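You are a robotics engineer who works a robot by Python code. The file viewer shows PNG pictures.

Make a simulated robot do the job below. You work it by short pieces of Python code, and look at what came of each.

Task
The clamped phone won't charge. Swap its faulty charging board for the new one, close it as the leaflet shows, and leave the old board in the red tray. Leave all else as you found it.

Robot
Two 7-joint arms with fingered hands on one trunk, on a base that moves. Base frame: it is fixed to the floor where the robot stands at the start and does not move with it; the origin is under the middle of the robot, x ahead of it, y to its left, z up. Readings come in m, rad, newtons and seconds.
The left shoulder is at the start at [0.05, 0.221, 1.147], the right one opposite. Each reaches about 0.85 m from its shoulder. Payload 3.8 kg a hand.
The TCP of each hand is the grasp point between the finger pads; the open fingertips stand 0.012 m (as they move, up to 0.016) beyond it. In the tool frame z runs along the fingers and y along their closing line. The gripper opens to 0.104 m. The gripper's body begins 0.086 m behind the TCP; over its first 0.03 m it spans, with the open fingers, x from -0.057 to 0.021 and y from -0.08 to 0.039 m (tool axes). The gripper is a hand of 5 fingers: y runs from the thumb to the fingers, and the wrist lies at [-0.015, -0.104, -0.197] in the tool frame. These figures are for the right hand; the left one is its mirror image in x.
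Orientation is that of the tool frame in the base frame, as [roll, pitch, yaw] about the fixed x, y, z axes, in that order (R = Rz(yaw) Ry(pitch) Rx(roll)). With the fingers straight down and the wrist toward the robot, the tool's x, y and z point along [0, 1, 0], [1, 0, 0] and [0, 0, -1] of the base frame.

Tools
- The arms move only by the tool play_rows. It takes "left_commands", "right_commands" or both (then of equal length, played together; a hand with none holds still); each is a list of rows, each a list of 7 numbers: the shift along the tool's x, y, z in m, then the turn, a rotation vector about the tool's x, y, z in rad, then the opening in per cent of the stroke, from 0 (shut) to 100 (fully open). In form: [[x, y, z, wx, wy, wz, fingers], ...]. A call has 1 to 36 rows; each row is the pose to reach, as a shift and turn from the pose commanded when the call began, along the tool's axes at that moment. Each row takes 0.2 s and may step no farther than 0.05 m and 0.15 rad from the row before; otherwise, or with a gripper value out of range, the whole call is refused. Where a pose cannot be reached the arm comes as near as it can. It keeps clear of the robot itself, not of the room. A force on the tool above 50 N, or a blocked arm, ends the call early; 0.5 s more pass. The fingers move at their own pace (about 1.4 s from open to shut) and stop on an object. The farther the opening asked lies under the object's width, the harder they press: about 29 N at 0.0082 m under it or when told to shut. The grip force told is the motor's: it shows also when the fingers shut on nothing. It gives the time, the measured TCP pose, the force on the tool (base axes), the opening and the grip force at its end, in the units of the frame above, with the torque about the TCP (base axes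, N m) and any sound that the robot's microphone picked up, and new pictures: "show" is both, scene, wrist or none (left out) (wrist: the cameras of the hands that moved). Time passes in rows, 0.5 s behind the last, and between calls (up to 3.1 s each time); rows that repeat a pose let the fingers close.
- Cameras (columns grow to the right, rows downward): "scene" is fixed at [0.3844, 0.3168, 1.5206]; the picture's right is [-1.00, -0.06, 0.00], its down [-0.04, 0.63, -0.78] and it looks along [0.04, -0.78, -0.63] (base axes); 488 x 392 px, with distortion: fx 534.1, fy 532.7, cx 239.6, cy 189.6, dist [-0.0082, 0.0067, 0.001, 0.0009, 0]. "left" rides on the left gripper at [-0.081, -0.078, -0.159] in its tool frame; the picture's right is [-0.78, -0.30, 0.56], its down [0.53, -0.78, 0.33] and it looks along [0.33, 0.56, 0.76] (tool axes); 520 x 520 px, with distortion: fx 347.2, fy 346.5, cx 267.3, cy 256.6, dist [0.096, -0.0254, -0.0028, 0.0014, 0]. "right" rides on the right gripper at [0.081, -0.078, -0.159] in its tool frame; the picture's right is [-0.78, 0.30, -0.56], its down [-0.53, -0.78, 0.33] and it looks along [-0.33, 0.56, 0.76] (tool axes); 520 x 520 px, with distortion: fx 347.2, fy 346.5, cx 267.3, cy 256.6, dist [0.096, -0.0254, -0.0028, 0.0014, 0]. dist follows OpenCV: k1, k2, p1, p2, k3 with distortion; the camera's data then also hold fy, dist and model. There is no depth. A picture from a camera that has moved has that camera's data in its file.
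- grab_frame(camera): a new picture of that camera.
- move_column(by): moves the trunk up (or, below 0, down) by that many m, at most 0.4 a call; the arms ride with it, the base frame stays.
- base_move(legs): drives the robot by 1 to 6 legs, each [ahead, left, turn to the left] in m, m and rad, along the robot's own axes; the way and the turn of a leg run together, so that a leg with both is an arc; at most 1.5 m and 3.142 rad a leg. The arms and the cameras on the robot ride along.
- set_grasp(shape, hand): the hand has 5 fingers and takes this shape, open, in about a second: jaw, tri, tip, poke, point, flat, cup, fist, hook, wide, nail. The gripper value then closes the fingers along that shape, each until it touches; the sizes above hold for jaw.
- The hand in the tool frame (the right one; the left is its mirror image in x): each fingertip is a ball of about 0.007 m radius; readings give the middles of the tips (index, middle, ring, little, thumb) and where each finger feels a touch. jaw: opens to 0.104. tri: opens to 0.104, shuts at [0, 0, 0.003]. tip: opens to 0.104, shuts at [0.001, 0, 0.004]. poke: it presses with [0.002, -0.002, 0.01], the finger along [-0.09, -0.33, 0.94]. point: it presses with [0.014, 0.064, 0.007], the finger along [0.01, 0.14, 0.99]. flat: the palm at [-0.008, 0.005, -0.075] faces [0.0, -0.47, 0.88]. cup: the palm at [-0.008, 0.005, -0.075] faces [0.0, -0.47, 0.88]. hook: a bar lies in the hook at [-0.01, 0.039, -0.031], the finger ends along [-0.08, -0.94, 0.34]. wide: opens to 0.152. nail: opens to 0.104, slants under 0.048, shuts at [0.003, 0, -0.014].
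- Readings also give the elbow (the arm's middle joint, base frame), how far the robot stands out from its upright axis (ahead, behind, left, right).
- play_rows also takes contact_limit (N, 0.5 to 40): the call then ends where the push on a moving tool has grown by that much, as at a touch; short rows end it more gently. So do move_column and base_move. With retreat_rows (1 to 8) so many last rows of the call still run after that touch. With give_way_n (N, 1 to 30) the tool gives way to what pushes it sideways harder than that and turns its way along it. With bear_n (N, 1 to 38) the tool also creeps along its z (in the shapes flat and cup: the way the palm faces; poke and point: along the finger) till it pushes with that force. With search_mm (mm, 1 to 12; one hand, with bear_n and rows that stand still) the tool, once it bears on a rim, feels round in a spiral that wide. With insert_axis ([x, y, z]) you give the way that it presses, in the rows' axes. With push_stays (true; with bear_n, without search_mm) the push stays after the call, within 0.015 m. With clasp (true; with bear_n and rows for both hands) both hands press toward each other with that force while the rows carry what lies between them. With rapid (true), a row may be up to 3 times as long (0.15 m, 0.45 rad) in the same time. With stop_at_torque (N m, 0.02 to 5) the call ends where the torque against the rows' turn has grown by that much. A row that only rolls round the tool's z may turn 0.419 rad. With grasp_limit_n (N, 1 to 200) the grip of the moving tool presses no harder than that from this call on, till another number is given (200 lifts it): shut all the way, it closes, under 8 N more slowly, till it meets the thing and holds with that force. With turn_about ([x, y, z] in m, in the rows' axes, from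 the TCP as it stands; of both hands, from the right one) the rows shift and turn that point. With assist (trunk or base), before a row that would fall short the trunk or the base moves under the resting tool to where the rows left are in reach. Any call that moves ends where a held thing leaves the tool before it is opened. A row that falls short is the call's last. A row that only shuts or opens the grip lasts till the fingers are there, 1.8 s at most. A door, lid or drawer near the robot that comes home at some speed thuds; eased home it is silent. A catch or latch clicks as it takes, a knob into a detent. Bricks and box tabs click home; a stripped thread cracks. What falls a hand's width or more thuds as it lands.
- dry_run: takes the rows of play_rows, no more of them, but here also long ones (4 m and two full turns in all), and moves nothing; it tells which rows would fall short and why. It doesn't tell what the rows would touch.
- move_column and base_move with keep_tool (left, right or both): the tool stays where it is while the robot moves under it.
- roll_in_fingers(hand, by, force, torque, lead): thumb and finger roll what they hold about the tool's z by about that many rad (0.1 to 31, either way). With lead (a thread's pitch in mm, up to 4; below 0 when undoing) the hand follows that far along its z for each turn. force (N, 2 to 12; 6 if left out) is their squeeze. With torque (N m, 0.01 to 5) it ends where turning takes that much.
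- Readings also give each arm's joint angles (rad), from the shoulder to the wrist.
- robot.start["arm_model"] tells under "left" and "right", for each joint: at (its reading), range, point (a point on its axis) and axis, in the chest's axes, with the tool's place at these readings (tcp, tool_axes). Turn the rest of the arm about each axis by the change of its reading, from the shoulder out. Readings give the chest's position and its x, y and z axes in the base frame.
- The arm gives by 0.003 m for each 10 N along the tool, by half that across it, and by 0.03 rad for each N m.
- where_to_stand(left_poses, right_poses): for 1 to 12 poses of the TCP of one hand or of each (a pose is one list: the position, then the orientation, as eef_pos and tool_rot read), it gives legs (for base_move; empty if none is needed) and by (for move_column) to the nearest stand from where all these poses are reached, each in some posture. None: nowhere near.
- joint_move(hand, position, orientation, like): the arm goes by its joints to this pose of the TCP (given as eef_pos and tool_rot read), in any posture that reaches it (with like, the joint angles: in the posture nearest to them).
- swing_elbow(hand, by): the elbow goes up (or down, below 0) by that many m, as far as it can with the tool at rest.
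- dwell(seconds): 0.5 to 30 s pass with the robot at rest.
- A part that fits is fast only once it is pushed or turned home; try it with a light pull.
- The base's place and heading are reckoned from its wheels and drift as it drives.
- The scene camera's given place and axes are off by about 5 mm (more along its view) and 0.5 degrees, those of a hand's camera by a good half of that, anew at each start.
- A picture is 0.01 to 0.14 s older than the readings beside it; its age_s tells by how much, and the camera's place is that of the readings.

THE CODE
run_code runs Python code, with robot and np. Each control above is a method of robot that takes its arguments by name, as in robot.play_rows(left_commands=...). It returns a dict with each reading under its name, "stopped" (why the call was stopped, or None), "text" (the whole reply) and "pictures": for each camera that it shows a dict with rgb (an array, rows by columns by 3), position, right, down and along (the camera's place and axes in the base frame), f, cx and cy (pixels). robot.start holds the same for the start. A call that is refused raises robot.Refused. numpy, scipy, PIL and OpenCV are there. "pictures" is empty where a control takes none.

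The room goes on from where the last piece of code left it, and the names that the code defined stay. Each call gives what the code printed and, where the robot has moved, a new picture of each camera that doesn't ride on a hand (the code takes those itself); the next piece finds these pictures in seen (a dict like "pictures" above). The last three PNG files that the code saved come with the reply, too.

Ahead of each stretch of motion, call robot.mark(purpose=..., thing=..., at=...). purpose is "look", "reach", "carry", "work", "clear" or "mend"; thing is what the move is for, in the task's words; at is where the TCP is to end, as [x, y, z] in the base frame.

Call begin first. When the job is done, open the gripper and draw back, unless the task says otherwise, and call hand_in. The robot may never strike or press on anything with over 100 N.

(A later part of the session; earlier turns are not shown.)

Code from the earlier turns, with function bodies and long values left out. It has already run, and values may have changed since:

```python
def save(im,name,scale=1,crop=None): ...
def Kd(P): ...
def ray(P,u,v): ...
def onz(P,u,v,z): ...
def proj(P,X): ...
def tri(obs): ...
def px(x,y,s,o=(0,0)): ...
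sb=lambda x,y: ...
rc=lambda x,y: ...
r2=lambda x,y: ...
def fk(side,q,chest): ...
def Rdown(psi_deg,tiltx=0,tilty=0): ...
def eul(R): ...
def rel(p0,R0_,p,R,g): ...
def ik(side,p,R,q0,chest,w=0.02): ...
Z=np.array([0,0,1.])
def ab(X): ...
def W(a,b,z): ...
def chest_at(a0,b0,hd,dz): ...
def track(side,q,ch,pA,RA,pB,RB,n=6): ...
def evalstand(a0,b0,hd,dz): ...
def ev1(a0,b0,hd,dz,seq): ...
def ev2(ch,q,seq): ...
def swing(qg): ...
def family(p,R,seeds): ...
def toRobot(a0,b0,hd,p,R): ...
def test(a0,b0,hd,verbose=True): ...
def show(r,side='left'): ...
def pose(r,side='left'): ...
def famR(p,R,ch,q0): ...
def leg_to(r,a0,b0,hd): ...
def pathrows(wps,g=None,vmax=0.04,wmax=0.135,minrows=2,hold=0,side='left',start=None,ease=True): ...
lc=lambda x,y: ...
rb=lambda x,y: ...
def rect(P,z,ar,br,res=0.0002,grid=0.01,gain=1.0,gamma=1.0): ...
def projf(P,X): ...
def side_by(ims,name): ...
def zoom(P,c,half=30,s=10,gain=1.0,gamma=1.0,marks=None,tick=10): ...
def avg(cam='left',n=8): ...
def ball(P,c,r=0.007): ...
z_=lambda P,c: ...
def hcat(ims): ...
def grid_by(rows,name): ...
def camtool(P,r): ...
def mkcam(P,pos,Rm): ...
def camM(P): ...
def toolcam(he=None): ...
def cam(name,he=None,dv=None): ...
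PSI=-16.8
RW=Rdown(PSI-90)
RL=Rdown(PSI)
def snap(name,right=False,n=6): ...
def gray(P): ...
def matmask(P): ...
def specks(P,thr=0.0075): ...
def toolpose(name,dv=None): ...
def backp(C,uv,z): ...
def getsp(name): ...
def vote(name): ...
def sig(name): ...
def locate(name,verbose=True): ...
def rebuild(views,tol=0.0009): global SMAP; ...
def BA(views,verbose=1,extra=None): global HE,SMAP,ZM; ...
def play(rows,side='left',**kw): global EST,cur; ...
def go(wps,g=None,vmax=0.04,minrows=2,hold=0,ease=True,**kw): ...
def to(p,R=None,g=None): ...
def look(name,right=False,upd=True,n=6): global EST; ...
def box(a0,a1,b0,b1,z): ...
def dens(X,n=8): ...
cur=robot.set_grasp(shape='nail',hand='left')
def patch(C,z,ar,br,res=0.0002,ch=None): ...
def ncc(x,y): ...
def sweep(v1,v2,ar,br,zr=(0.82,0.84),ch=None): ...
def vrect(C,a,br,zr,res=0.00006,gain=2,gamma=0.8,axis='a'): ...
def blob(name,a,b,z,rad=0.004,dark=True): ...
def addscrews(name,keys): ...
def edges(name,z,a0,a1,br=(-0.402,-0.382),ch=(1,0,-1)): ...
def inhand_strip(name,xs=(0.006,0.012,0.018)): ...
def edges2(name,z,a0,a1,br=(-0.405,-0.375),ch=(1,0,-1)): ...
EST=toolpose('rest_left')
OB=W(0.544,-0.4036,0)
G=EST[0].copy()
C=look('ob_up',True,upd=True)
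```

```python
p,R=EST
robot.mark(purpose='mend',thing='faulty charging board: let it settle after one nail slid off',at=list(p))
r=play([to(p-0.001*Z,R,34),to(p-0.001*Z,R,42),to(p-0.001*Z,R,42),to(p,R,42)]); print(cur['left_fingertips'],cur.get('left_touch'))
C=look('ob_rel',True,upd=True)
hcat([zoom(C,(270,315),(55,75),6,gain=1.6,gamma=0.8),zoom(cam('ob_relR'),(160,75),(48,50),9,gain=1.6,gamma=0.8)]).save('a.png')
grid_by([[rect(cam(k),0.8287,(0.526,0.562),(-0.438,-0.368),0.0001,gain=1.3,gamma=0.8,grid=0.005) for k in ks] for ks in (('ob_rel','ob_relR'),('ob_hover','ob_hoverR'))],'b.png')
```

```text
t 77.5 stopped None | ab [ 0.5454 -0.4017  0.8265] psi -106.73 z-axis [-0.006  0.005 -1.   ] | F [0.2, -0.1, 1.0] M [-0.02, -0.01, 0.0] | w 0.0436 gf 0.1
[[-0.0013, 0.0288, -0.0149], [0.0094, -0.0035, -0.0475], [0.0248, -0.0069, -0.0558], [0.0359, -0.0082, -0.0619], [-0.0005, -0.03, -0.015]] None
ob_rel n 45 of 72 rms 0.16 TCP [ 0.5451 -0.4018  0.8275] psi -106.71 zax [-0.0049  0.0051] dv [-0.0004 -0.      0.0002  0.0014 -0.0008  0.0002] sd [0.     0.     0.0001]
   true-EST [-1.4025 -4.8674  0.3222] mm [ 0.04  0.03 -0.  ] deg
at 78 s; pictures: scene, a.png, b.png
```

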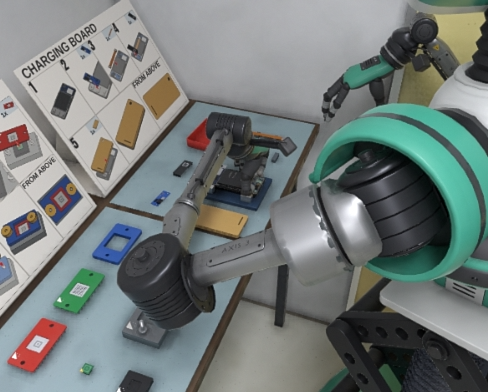

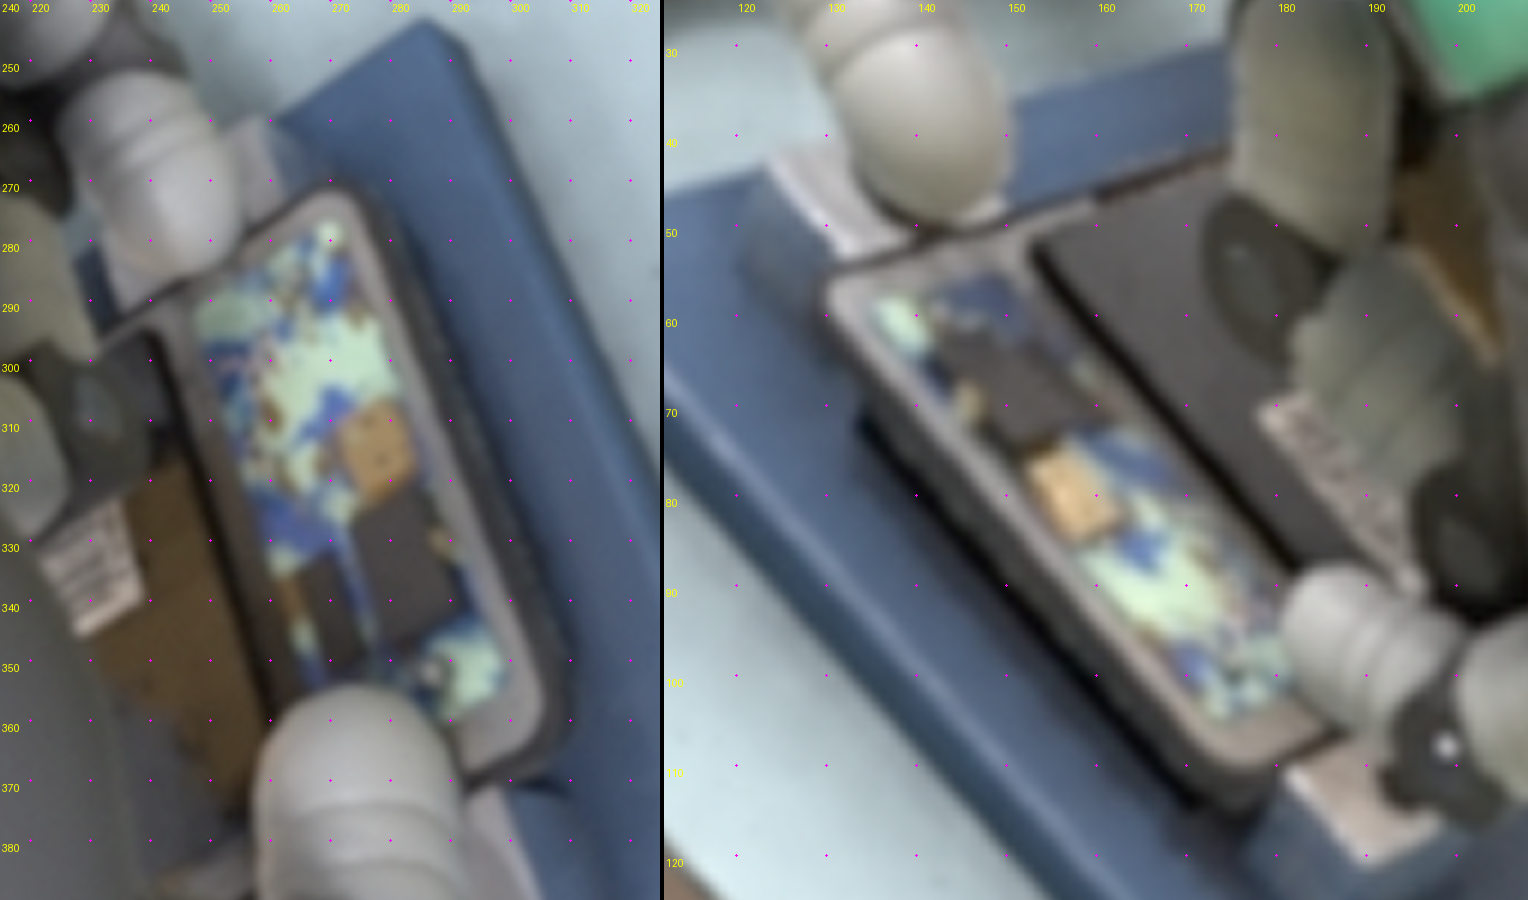

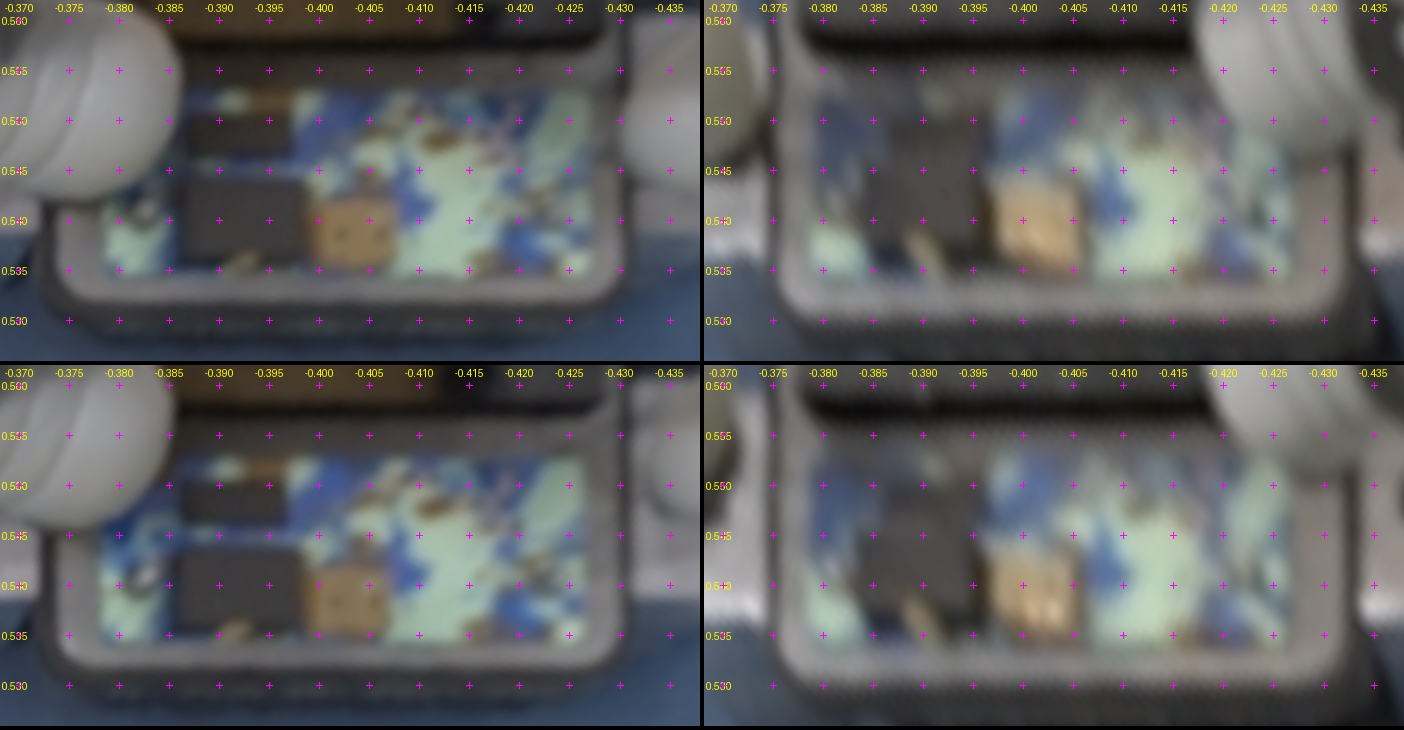

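```python
p,R=EST
PT=W(0.5393,-0.4025,0)
robot.mark(purpose='mend',thing='faulty charging board: grip it anew by its USB socket',at=list(PT+0.823*Z))
go([(p+0.009*Z,Rdown(PSI-84)),(PT+0.84*Z,Rdown(PSI-50)),(PT+0.838*Z,Rdown(PSI-8)),(PT+0.833*Z,RL),(PT+0.829*Z,RL)],g=9,vmax=0.02); print(cur['left_fingertips'],cur['left_joint angles'])
C=look('port_hover',True)
hcat([zoom(C,(275,320),(60,55),8,gain=1.6,gamma=0.8),zoom(cam('port_hoverR'),(158,75),(32,44),10,gain=1.6,gamma=0.8)]).save('a.png')
```

```text
t 80.7 stopped None | ab [ 0.5385 -0.4032  0.8311] psi -16.95 z-axis [ 0.004 -0.005 -1.   ] | F [-0.2, -0.5, -0.5] M [0.01, -0.04, 0.03] | w 0.0095 gf 0.0
[[-0.0036, 0.0117, -0.0121], [0.0094, -0.0034, -0.0471], [0.0248, -0.0069, -0.0558], [0.0369, -0.0079, -0.0626], [-0.0034, -0.0132, -0.0142]] [0.864, 0.311, -1.159, 1.983, 0.134, -1.967, 1.529]
port_hover n 67 of 131 rms 0.16 TCP [ 0.5391 -0.4036  0.8302] psi -16.91 zax [ 0.0039 -0.0056] dv [ 0.0005 -0.0004 -0.0001  0.0006  0.0001  0.001 ] sd [0.     0.     0.0001]
   true-EST [-0.2205 -1.089   1.1735] mm [-0.37 -0.12 -0.11] deg
at 81 s; pictures: scene, a.png
```

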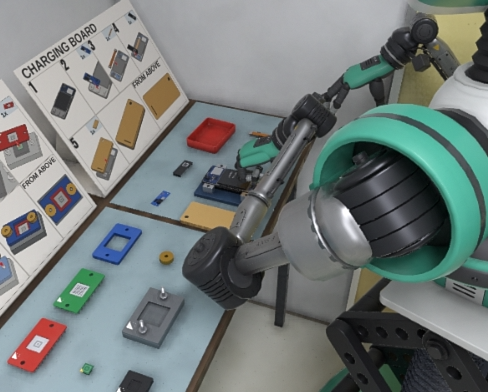

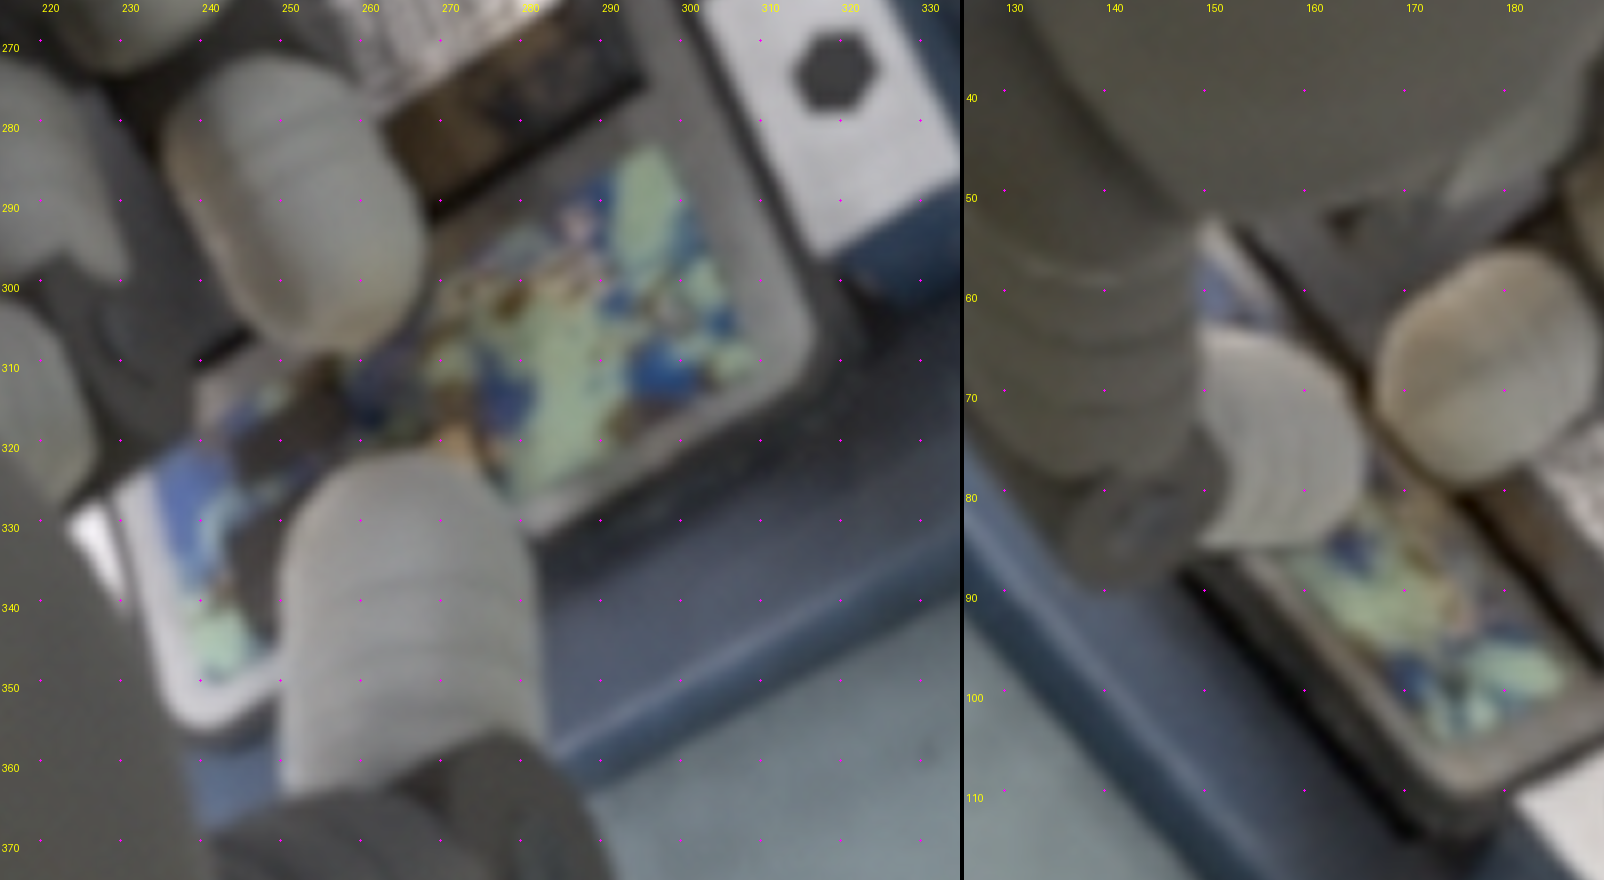

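```python
PT=W(0.5392,-0.4015,0)
r=play([to(PT+z*Z,RL) for z in (0.8275,0.8255,0.8245,0.8235,0.8225,0.8215,0.8205,0.8195)],contact_limit=2); print(cur['left_fingertips'],cur.get('left_touch'))
C=look('port_touch',True)
hcat([zoom(C,(275,320),(60,55),8,gain=1.6,gamma=0.8),zoom(cam('port_touchR'),(158,75),(32,44),10,gain=1.6,gamma=0.8)]).save('a.png')
```

```text
t 82.3 stopped stopped in row 6 (left hand): the force on the tool changed by as much as was asked; the commanded pose now lies on the row's line, as far along as the tool got | ab [ 0.5405 -0.4024  0.8258] psi -16.89 z-axis [ 0.002  0.004 -1.   ] | F [-0.7, 0.0, 1.7] M [-0.03, -0.06, 0.01] | w 0.0093 gf 0.0
    ["stopped in row 6 (left hand): the force on the tool changed by as much as was asked; the commanded pose now lies on the row's line, as far along as the tool got"]
[[-0.0036, 0.0117, -0.0121], [0.0094, -0.0034, -0.0471], [0.0248, -0.0069, -0.0558], [0.0369, -0.0079, -0.0626], [-0.0034, -0.0132, -0.0142]] [[-0.0034, 0.0168, -0.0085], None, None, None, None]
port_touch n 68 of 122 rms 0.15 TCP [ 0.5401 -0.4017  0.8243] psi -16.92 zax [0.0018 0.0028] dv [-0.0008  0.0004 -0.001   0.0007  0.0011 -0.0001] sd [0.     0.     0.0001]
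   true-EST [-0.3932  0.7079 -1.5181] mm [-0.07  0.01 -0.03] deg
at 82 s; pictures: scene, a.png
```

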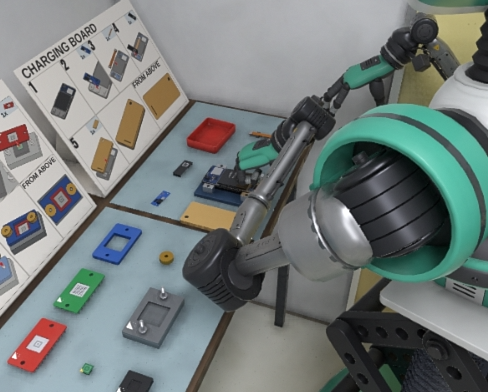

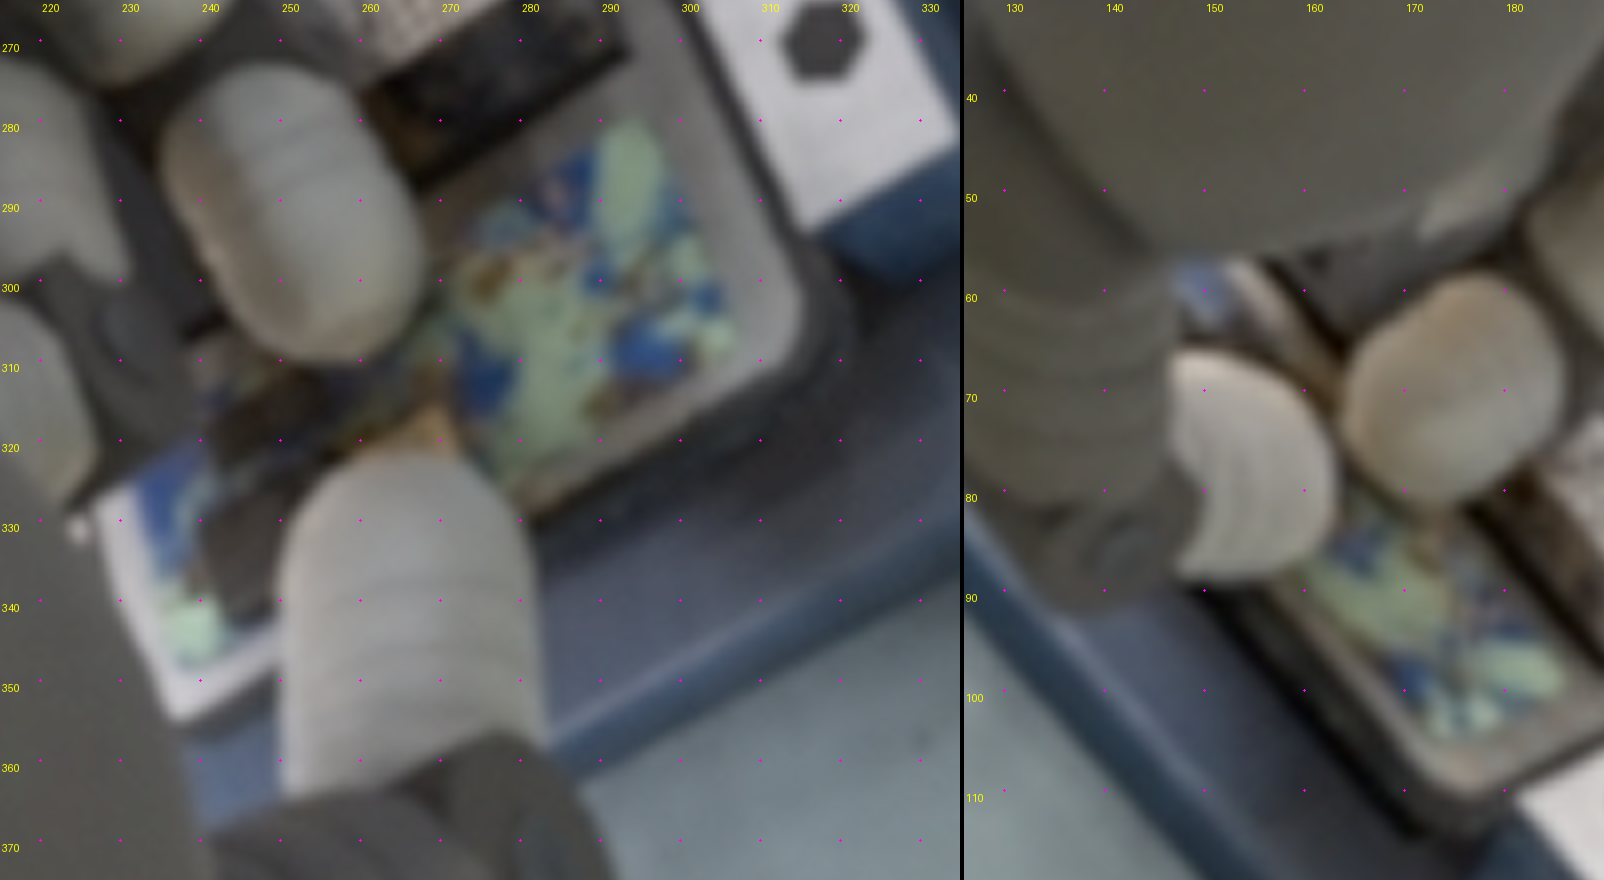

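```python
PT=W(0.5386,-0.4015,0)
r=play([to(PT+0.8252*Z,RL,5.3)]*2+[to(PT+z*Z,RL,5.3) for z in (0.8242,0.8232,0.8222,0.8212,0.8202,0.8192)],contact_limit=2); print(cur['left_fingertips'],cur.get('left_touch'))
C=look('port_touch2',True)
hcat([zoom(C,(275,320),(60,55),8,gain=1.6,gamma=0.8),zoom(cam('port_touch2R'),(158,75),(32,44),10,gain=1.6,gamma=0.8)]).save('a.png')
```

```text
t 84.1 stopped stopped in row 6 (left hand): the force on the tool changed by as much as was asked; the commanded pose now lies on the row's line, as far along as the tool got | ab [ 0.5375 -0.4001  0.8225] psi -16.89 z-axis [ 0.002  0.004 -1.   ] | F [-0.1, 0.9, 0.7] M [0.01, 0.0, 0.01] | w 0.0053 gf 0.2
    ["stopped in row 6 (left hand): the force on the tool changed by as much as was asked; the commanded pose now lies on the row's line, as far along as the tool got"]
[[-0.0038, 0.0101, -0.0147], [0.0094, -0.0034, -0.0471], [0.0248, -0.0069, -0.0558], [0.0361, -0.0083, -0.0622], [-0.0024, -0.0111, -0.0153]] [[-0.0029, 0.02, -0.008], None, None, None, None]
port_touch2 n 69 of 120 rms 0.15 TCP [ 0.5376 -0.4001  0.8234] psi -16.90 zax [0.0017 0.003 ] dv [ 0.0003 -0.0002  0.0008 -0.     -0.     -0.0008] sd [0.     0.     0.0001]
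   true-EST [0.1582 0.0279 0.8833] mm [-0.06  0.01 -0.01] deg
at 84 s; pictures: scene, a.png
```

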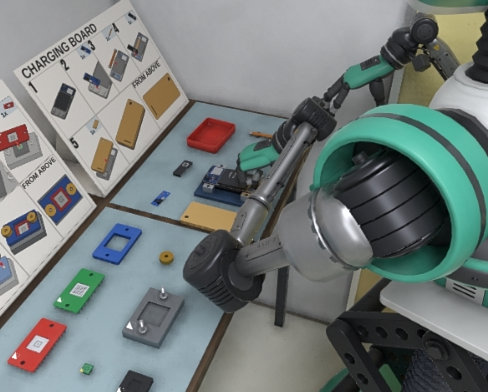

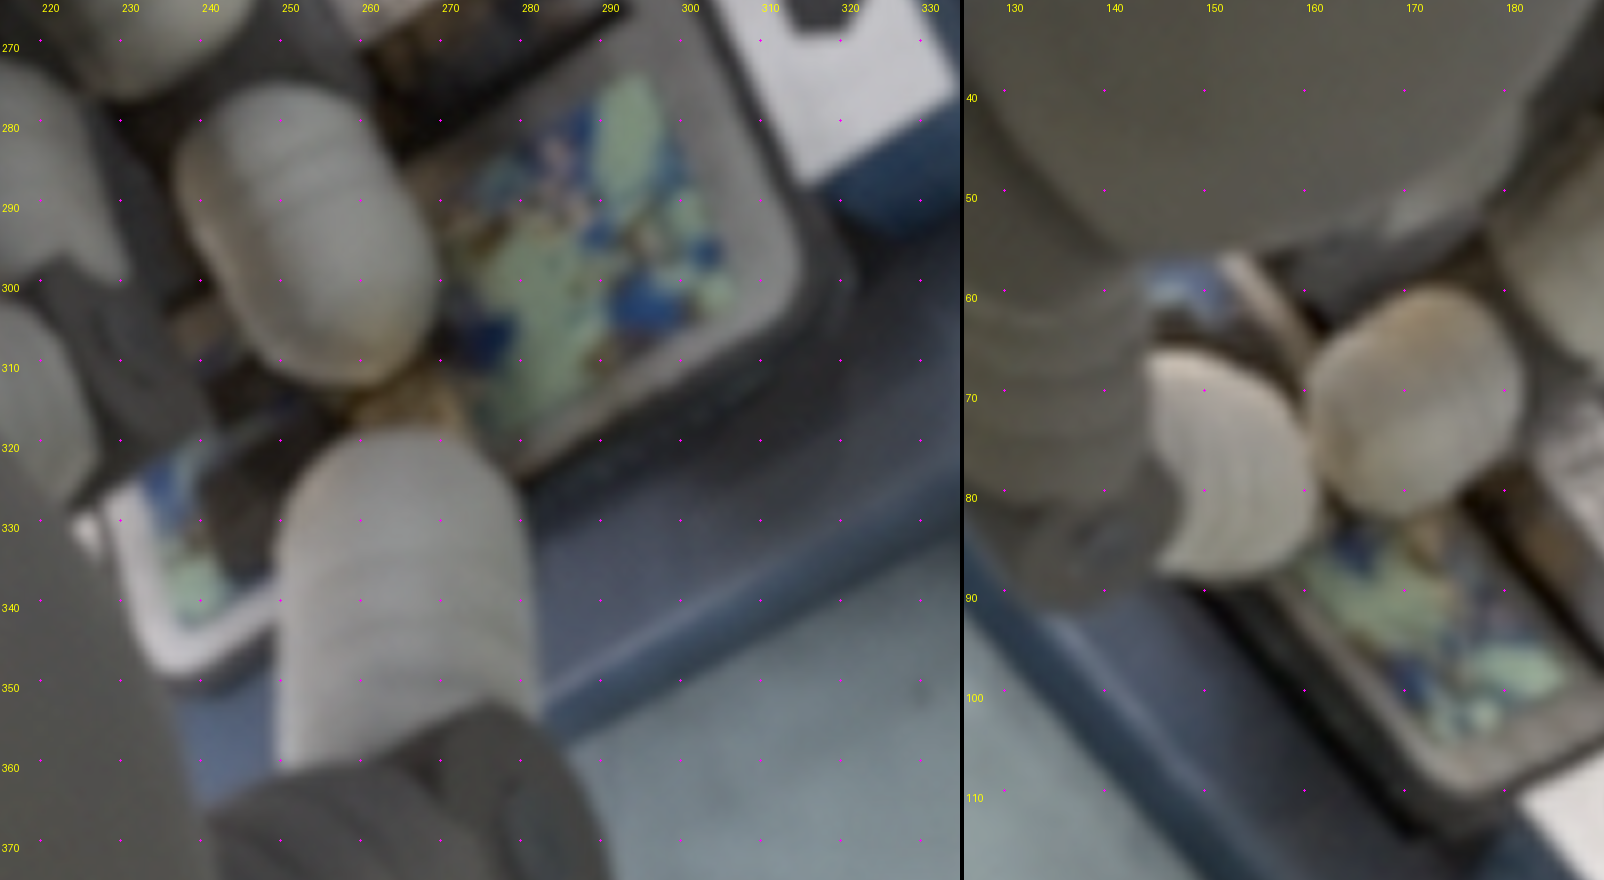

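```python
G=W(0.5385,-0.4012,0.8231)
r=play([to(G,RL,0)]*4,grasp_limit_n=6); print(cur['left_fingertips'],cur.get('left_touch'),cur.get('left_mean force'))
C=look('port_grip',True,upd=False)
hcat([zoom(C,(275,320),(60,55),8,gain=1.6,gamma=0.8),zoom(cam('port_gripR'),(158,75),(32,44),10,gain=1.6,gamma=0.8)]).save('a.png')
```

```text
t 85.3 stopped None | ab [ 0.5382 -0.4008  0.8237] psi -16.26 z-axis [-0.006 -0.    -1.   ] | F [0.3, -0.2, 3.0] M [-0.05, -0.07, 0.04] | w 0.0005 gf 5.9
[[-0.0033, 0.0068, -0.013], [0.009, -0.004, -0.0527], [0.0248, -0.0073, -0.06], [0.0361, -0.008, -0.066], [-0.0031, -0.009, -0.0146]] [[-0.001, 0.0048, -0.0075], None, None, None, [0.001, -0.0041, -0.0069]] [0.3, 0.72, 3.41]
port_grip n 68 of 116 rms 0.17 TCP [ 0.5384 -0.4016  0.8236] psi -16.34 zax [-0.0044 -0.0012] dv [ 0.0001 -0.0007 -0.0002 -0.0001  0.0001 -0.0021] sd [0.     0.     0.0001]
   true-EST [-0.0804 -0.3742  0.4637] mm [0.01 0.26 0.46] deg
at 85 s; pictures: scene, a.png
```

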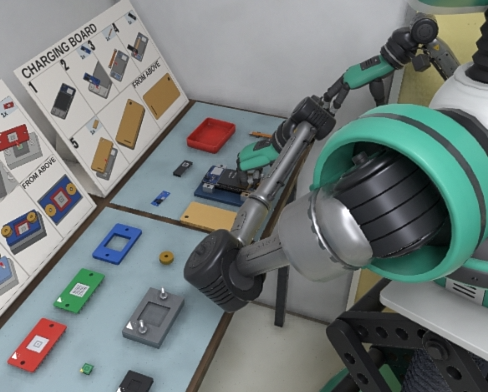

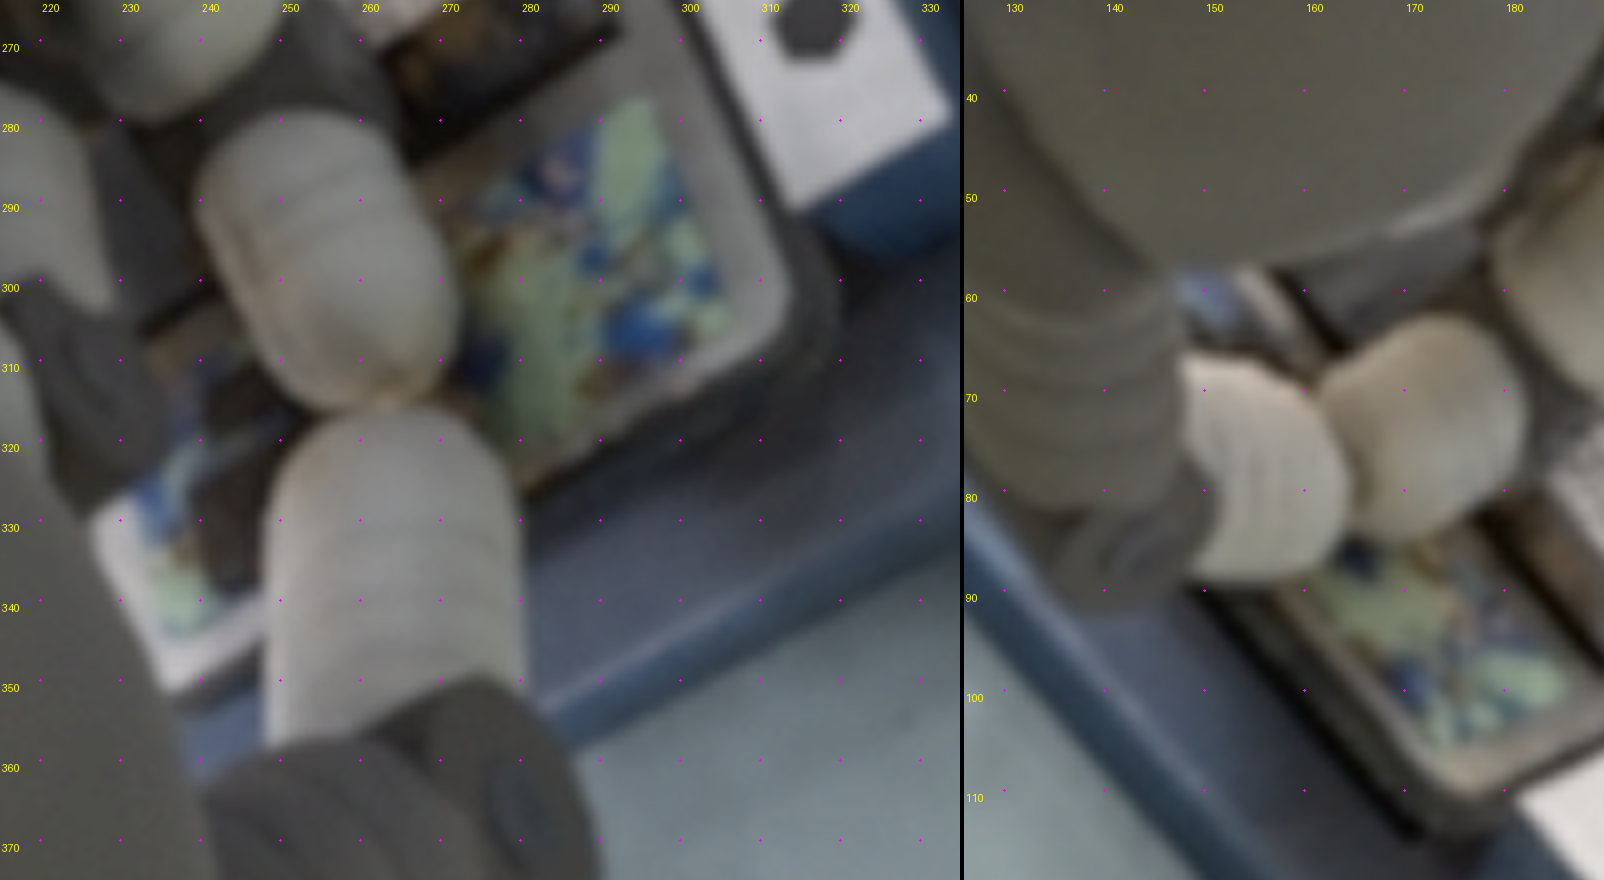

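```python
robot.mark(purpose='work',thing='faulty charging board: lift it off its pins',at=list(G+0.008*Z))
r=play([to(G+dz*Z,RL,0) for dz in (0.0015,0.003,0.0045,0.006,0.008)],contact_limit=12); print(cur['left_fingertips'],cur.get('left_touch'))
C=look('port_up',True,upd=True)
hcat([zoom(C,(275,320),(60,55),8,gain=1.6,gamma=0.8),zoom(cam('port_upR'),(158,75),(32,44),10,gain=1.6,gamma=0.8)]).save('a.png')
```

```text
t 86.5 stopped None | ab [ 0.539  -0.401   0.8301] psi -16.43 z-axis [-0.009 -0.001 -1.   ] | F [0.0, -0.2, -0.3] M [0.01, -0.01, 0.04] | w 0.0001 gf 6.1
[[-0.0033, 0.0068, -0.013], [0.0096, -0.0021, -0.0581], [0.0259, -0.0041, -0.066], [0.0367, -0.006, -0.07], [-0.0031, -0.009, -0.0146]] [[-0.0006, 0.0026, -0.0083], None, None, None, [0.0008, -0.0031, -0.0067]]
port_up n 66 of 119 rms 0.20 TCP [ 0.5386 -0.4017  0.8299] psi -16.40 zax [-0.0068  0.0002] dv [-0.0005 -0.0004  0.0003  0.0009 -0.0014 -0.0002] sd [0.     0.     0.0001]
   true-EST [ 0.1385 -0.5477 -1.1695] mm [0.12 0.37 0.4 ] deg
at 87 s; pictures: scene, a.png
```

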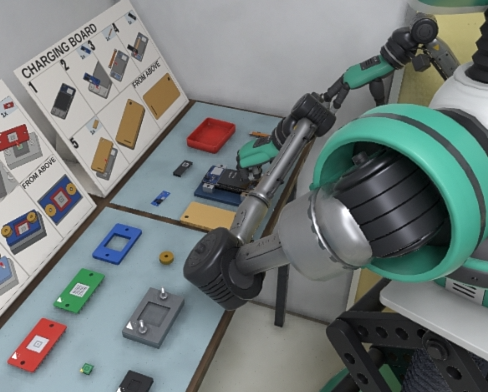

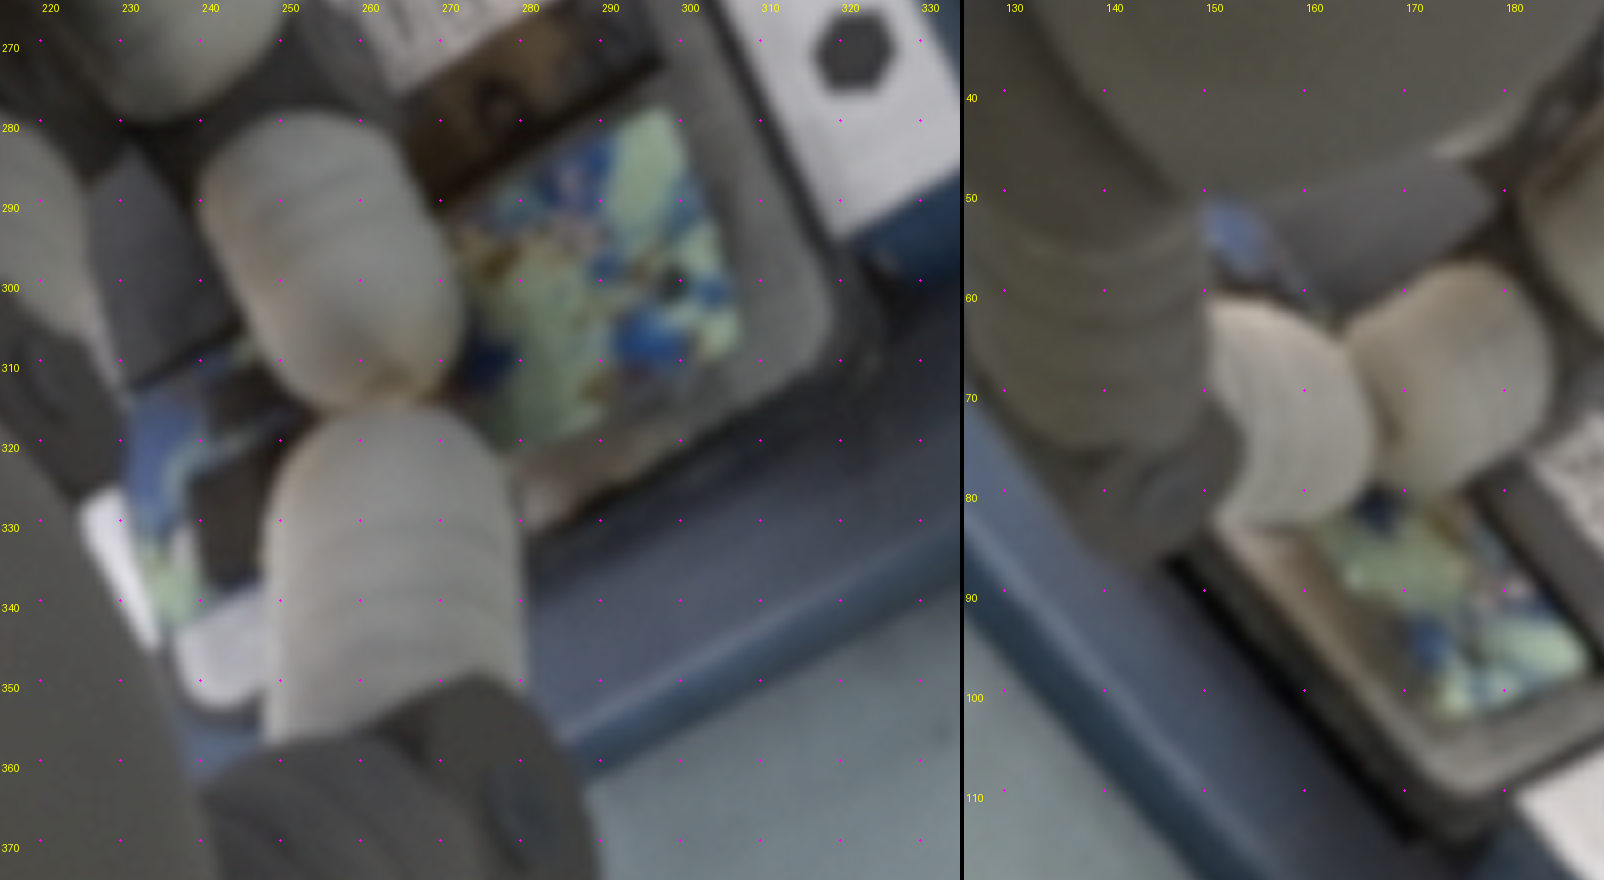

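```python
Xs=[]
for pl_,pr_ in (((556,600),(648,222)),((657,708),(580,266)),((818,538),(675,395)),((694,443),(734,345))):
    X,e=tri([(cam('L3'),*px(*pl_,2)),(cam('hover1R'),*px(*pr_,2))]); Xs.append(ab(X)); print(ab(X),np.round(e,4))
Xs=np.array(Xs); TC=Xs.mean(0); print(TC)
for psi in (-107,-95,-80,-60):
    for db in (0,-0.01):
        print(psi,db,robot.dry_run(left_commands=[to(W(TC[0]-0.003,TC[1]+db,0.845),Rdown(psi)),to(W(TC[0]-0.003,TC[1]+db,0.80),Rdown(psi))])['text'].split('\n')[0][:200])
grid_by([[zoom(cam('ob_hover'),(285,410),(40,45),8,gain=2),zoom(cam('ob_hoverR'),(200,95),(35,45),8,gain=2)],[zoom(cam('port_up'),(275,370),(40,45),8,gain=2),zoom(cam('port_upR'),(150,70),(35,45),8,gain=2)]],'a.png')
```

```text
[ 0.7509 -0.5144  0.8208] [0.0006 0.0006]
[ 0.6806 -0.507   0.8065] [0.0009 0.0009]
[ 0.6686 -0.6093  0.8095] [0. 0.]
[ 0.7399 -0.6169  0.8217] [0.0001 0.0001]
[ 0.71   -0.5619  0.8146]
-107 0 every row is in reach
-107 -0.01 left hand would fall short: row 2 (row 2: the arm is stretched; short by 0.017 m and 0.0 rad; the last pose is in reach with the trunk moved by -0.1 m; with assist the robot looks for a place from whi
-95 0 every row is in reach
-95 -0.01 every row is in reach
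-80 0 every row is in reach
-80 -0.01 every row is in reach
-60 0 every row is in reach
-60 -0.01 every row is in reach
at 87 s; pictures: scene, a.png
```

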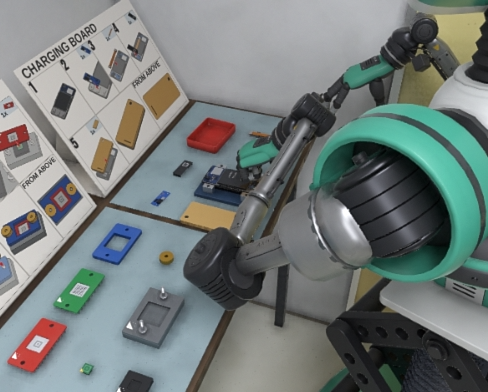

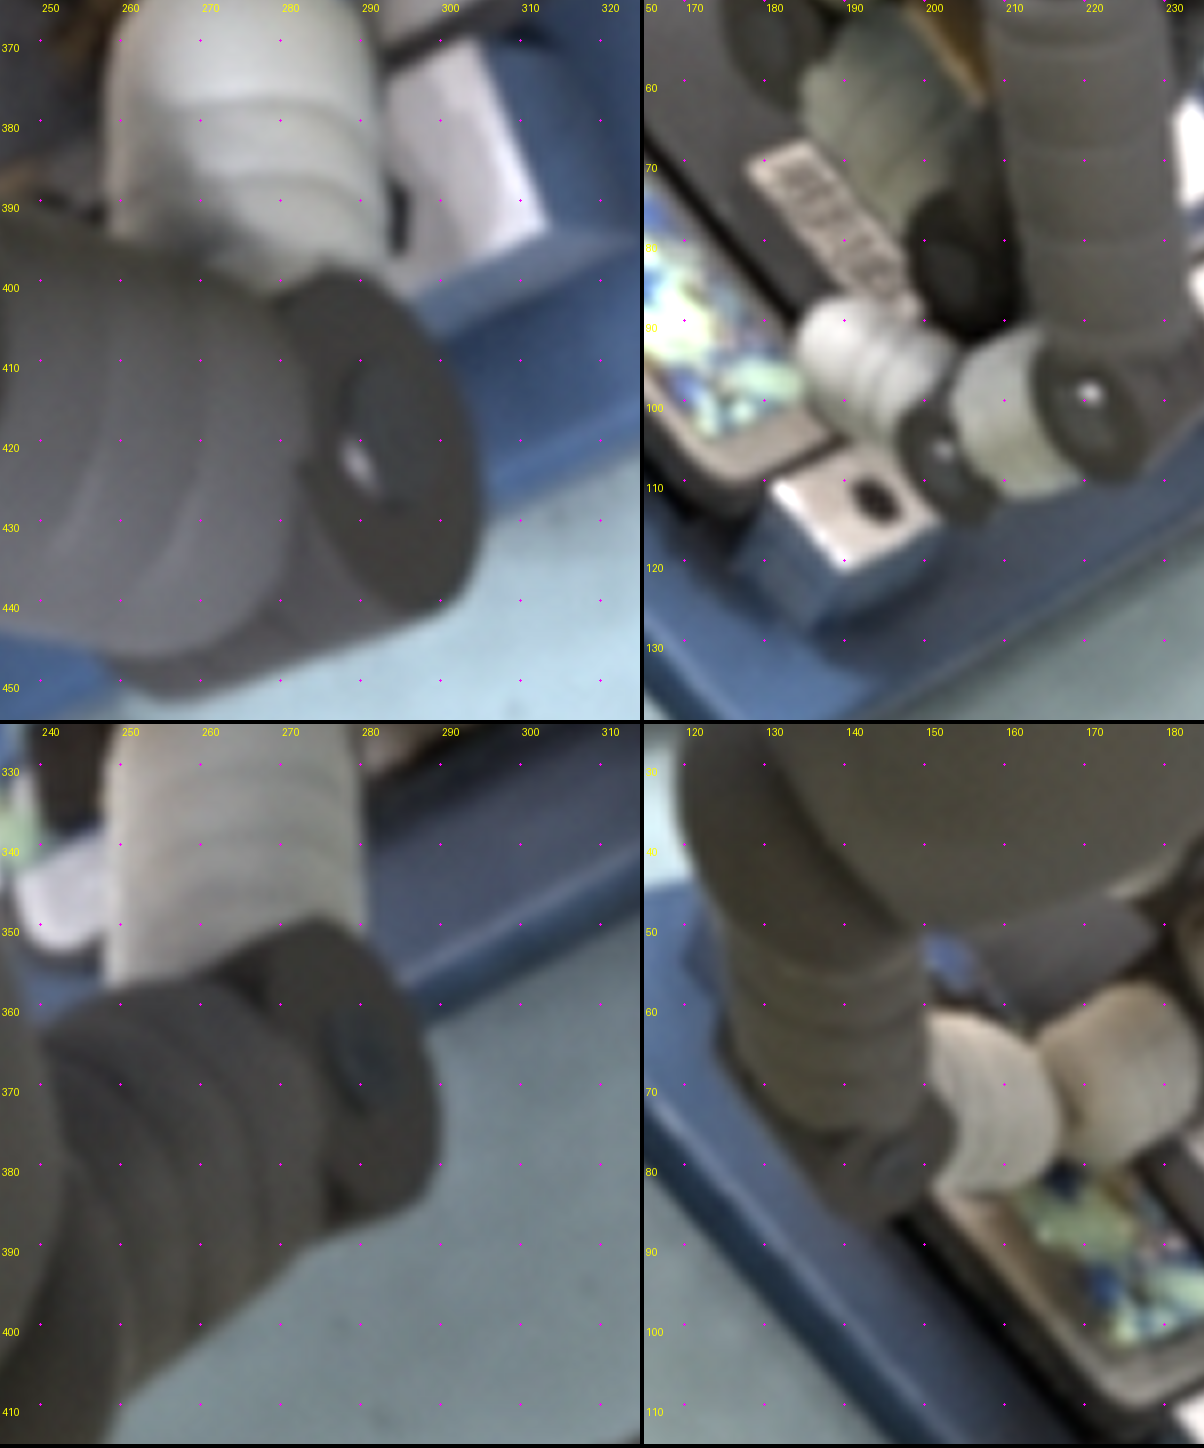

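```python
X,e=tri([(cam('port_up'),279.5,366.5),(cam('port_upR'),145.5,78.5)]); p,R=toolpose('port_up'); print('thumb knuckle in tool',R.T@(X-p),e)
TR=W(0.708,-0.564,0); RT=Rdown(-85)
robot.mark(purpose='carry',thing='faulty charging board, to the red tray',at=list(TR+0.80*Z))
p=EST[0]
go([(W(0.5386,-0.4017,0.842),RL),(W(0.555,-0.41,0.85),Rdown(PSI-6)),(W(0.69,-0.545,0.848),Rdown(-78)),(TR+0.838*Z,RT),(TR+0.812*Z,RT)],vmax=0.02); print(cur.get('left_touch'))
C=look('tray_pre',True); save(C,'l.png',2)
zoom(cam('tray_preR'),(165,72),(45,42),12,gain=1.6,gamma=0.8).save('a.png')
```

```text
thumb knuckle in tool [-0.0073 -0.0305 -0.0205] [0.0004650404993141592, 0.0004650404993141028]
t 90.1 stopped None | ab [ 0.707  -0.5639  0.813 ] psi -85.07 z-axis [ 0.003 -0.002 -1.   ] | F [-0.3, 0.5, -0.2] M [0.0, -0.02, 0.02] | w 0.0001 gf 5.8
[[-0.0002, 0.0018, -0.0061], None, None, None, [0.0015, -0.0045, -0.0069]]
tray_pre n 32 of 151 rms 0.29 TCP [ 0.7068 -0.5643  0.8139] psi -84.98 zax [ 0.0041 -0.0016] dv [-0.0008 -0.0002  0.0004  0.0003 -0.001   0.001 ] sd [0.     0.     0.0001]
   true-EST [-1.1871 -0.2922  1.883 ] mm [-0.15 -0.2   0.02] deg
at 90 s; pictures: scene, l.png, a.png
```

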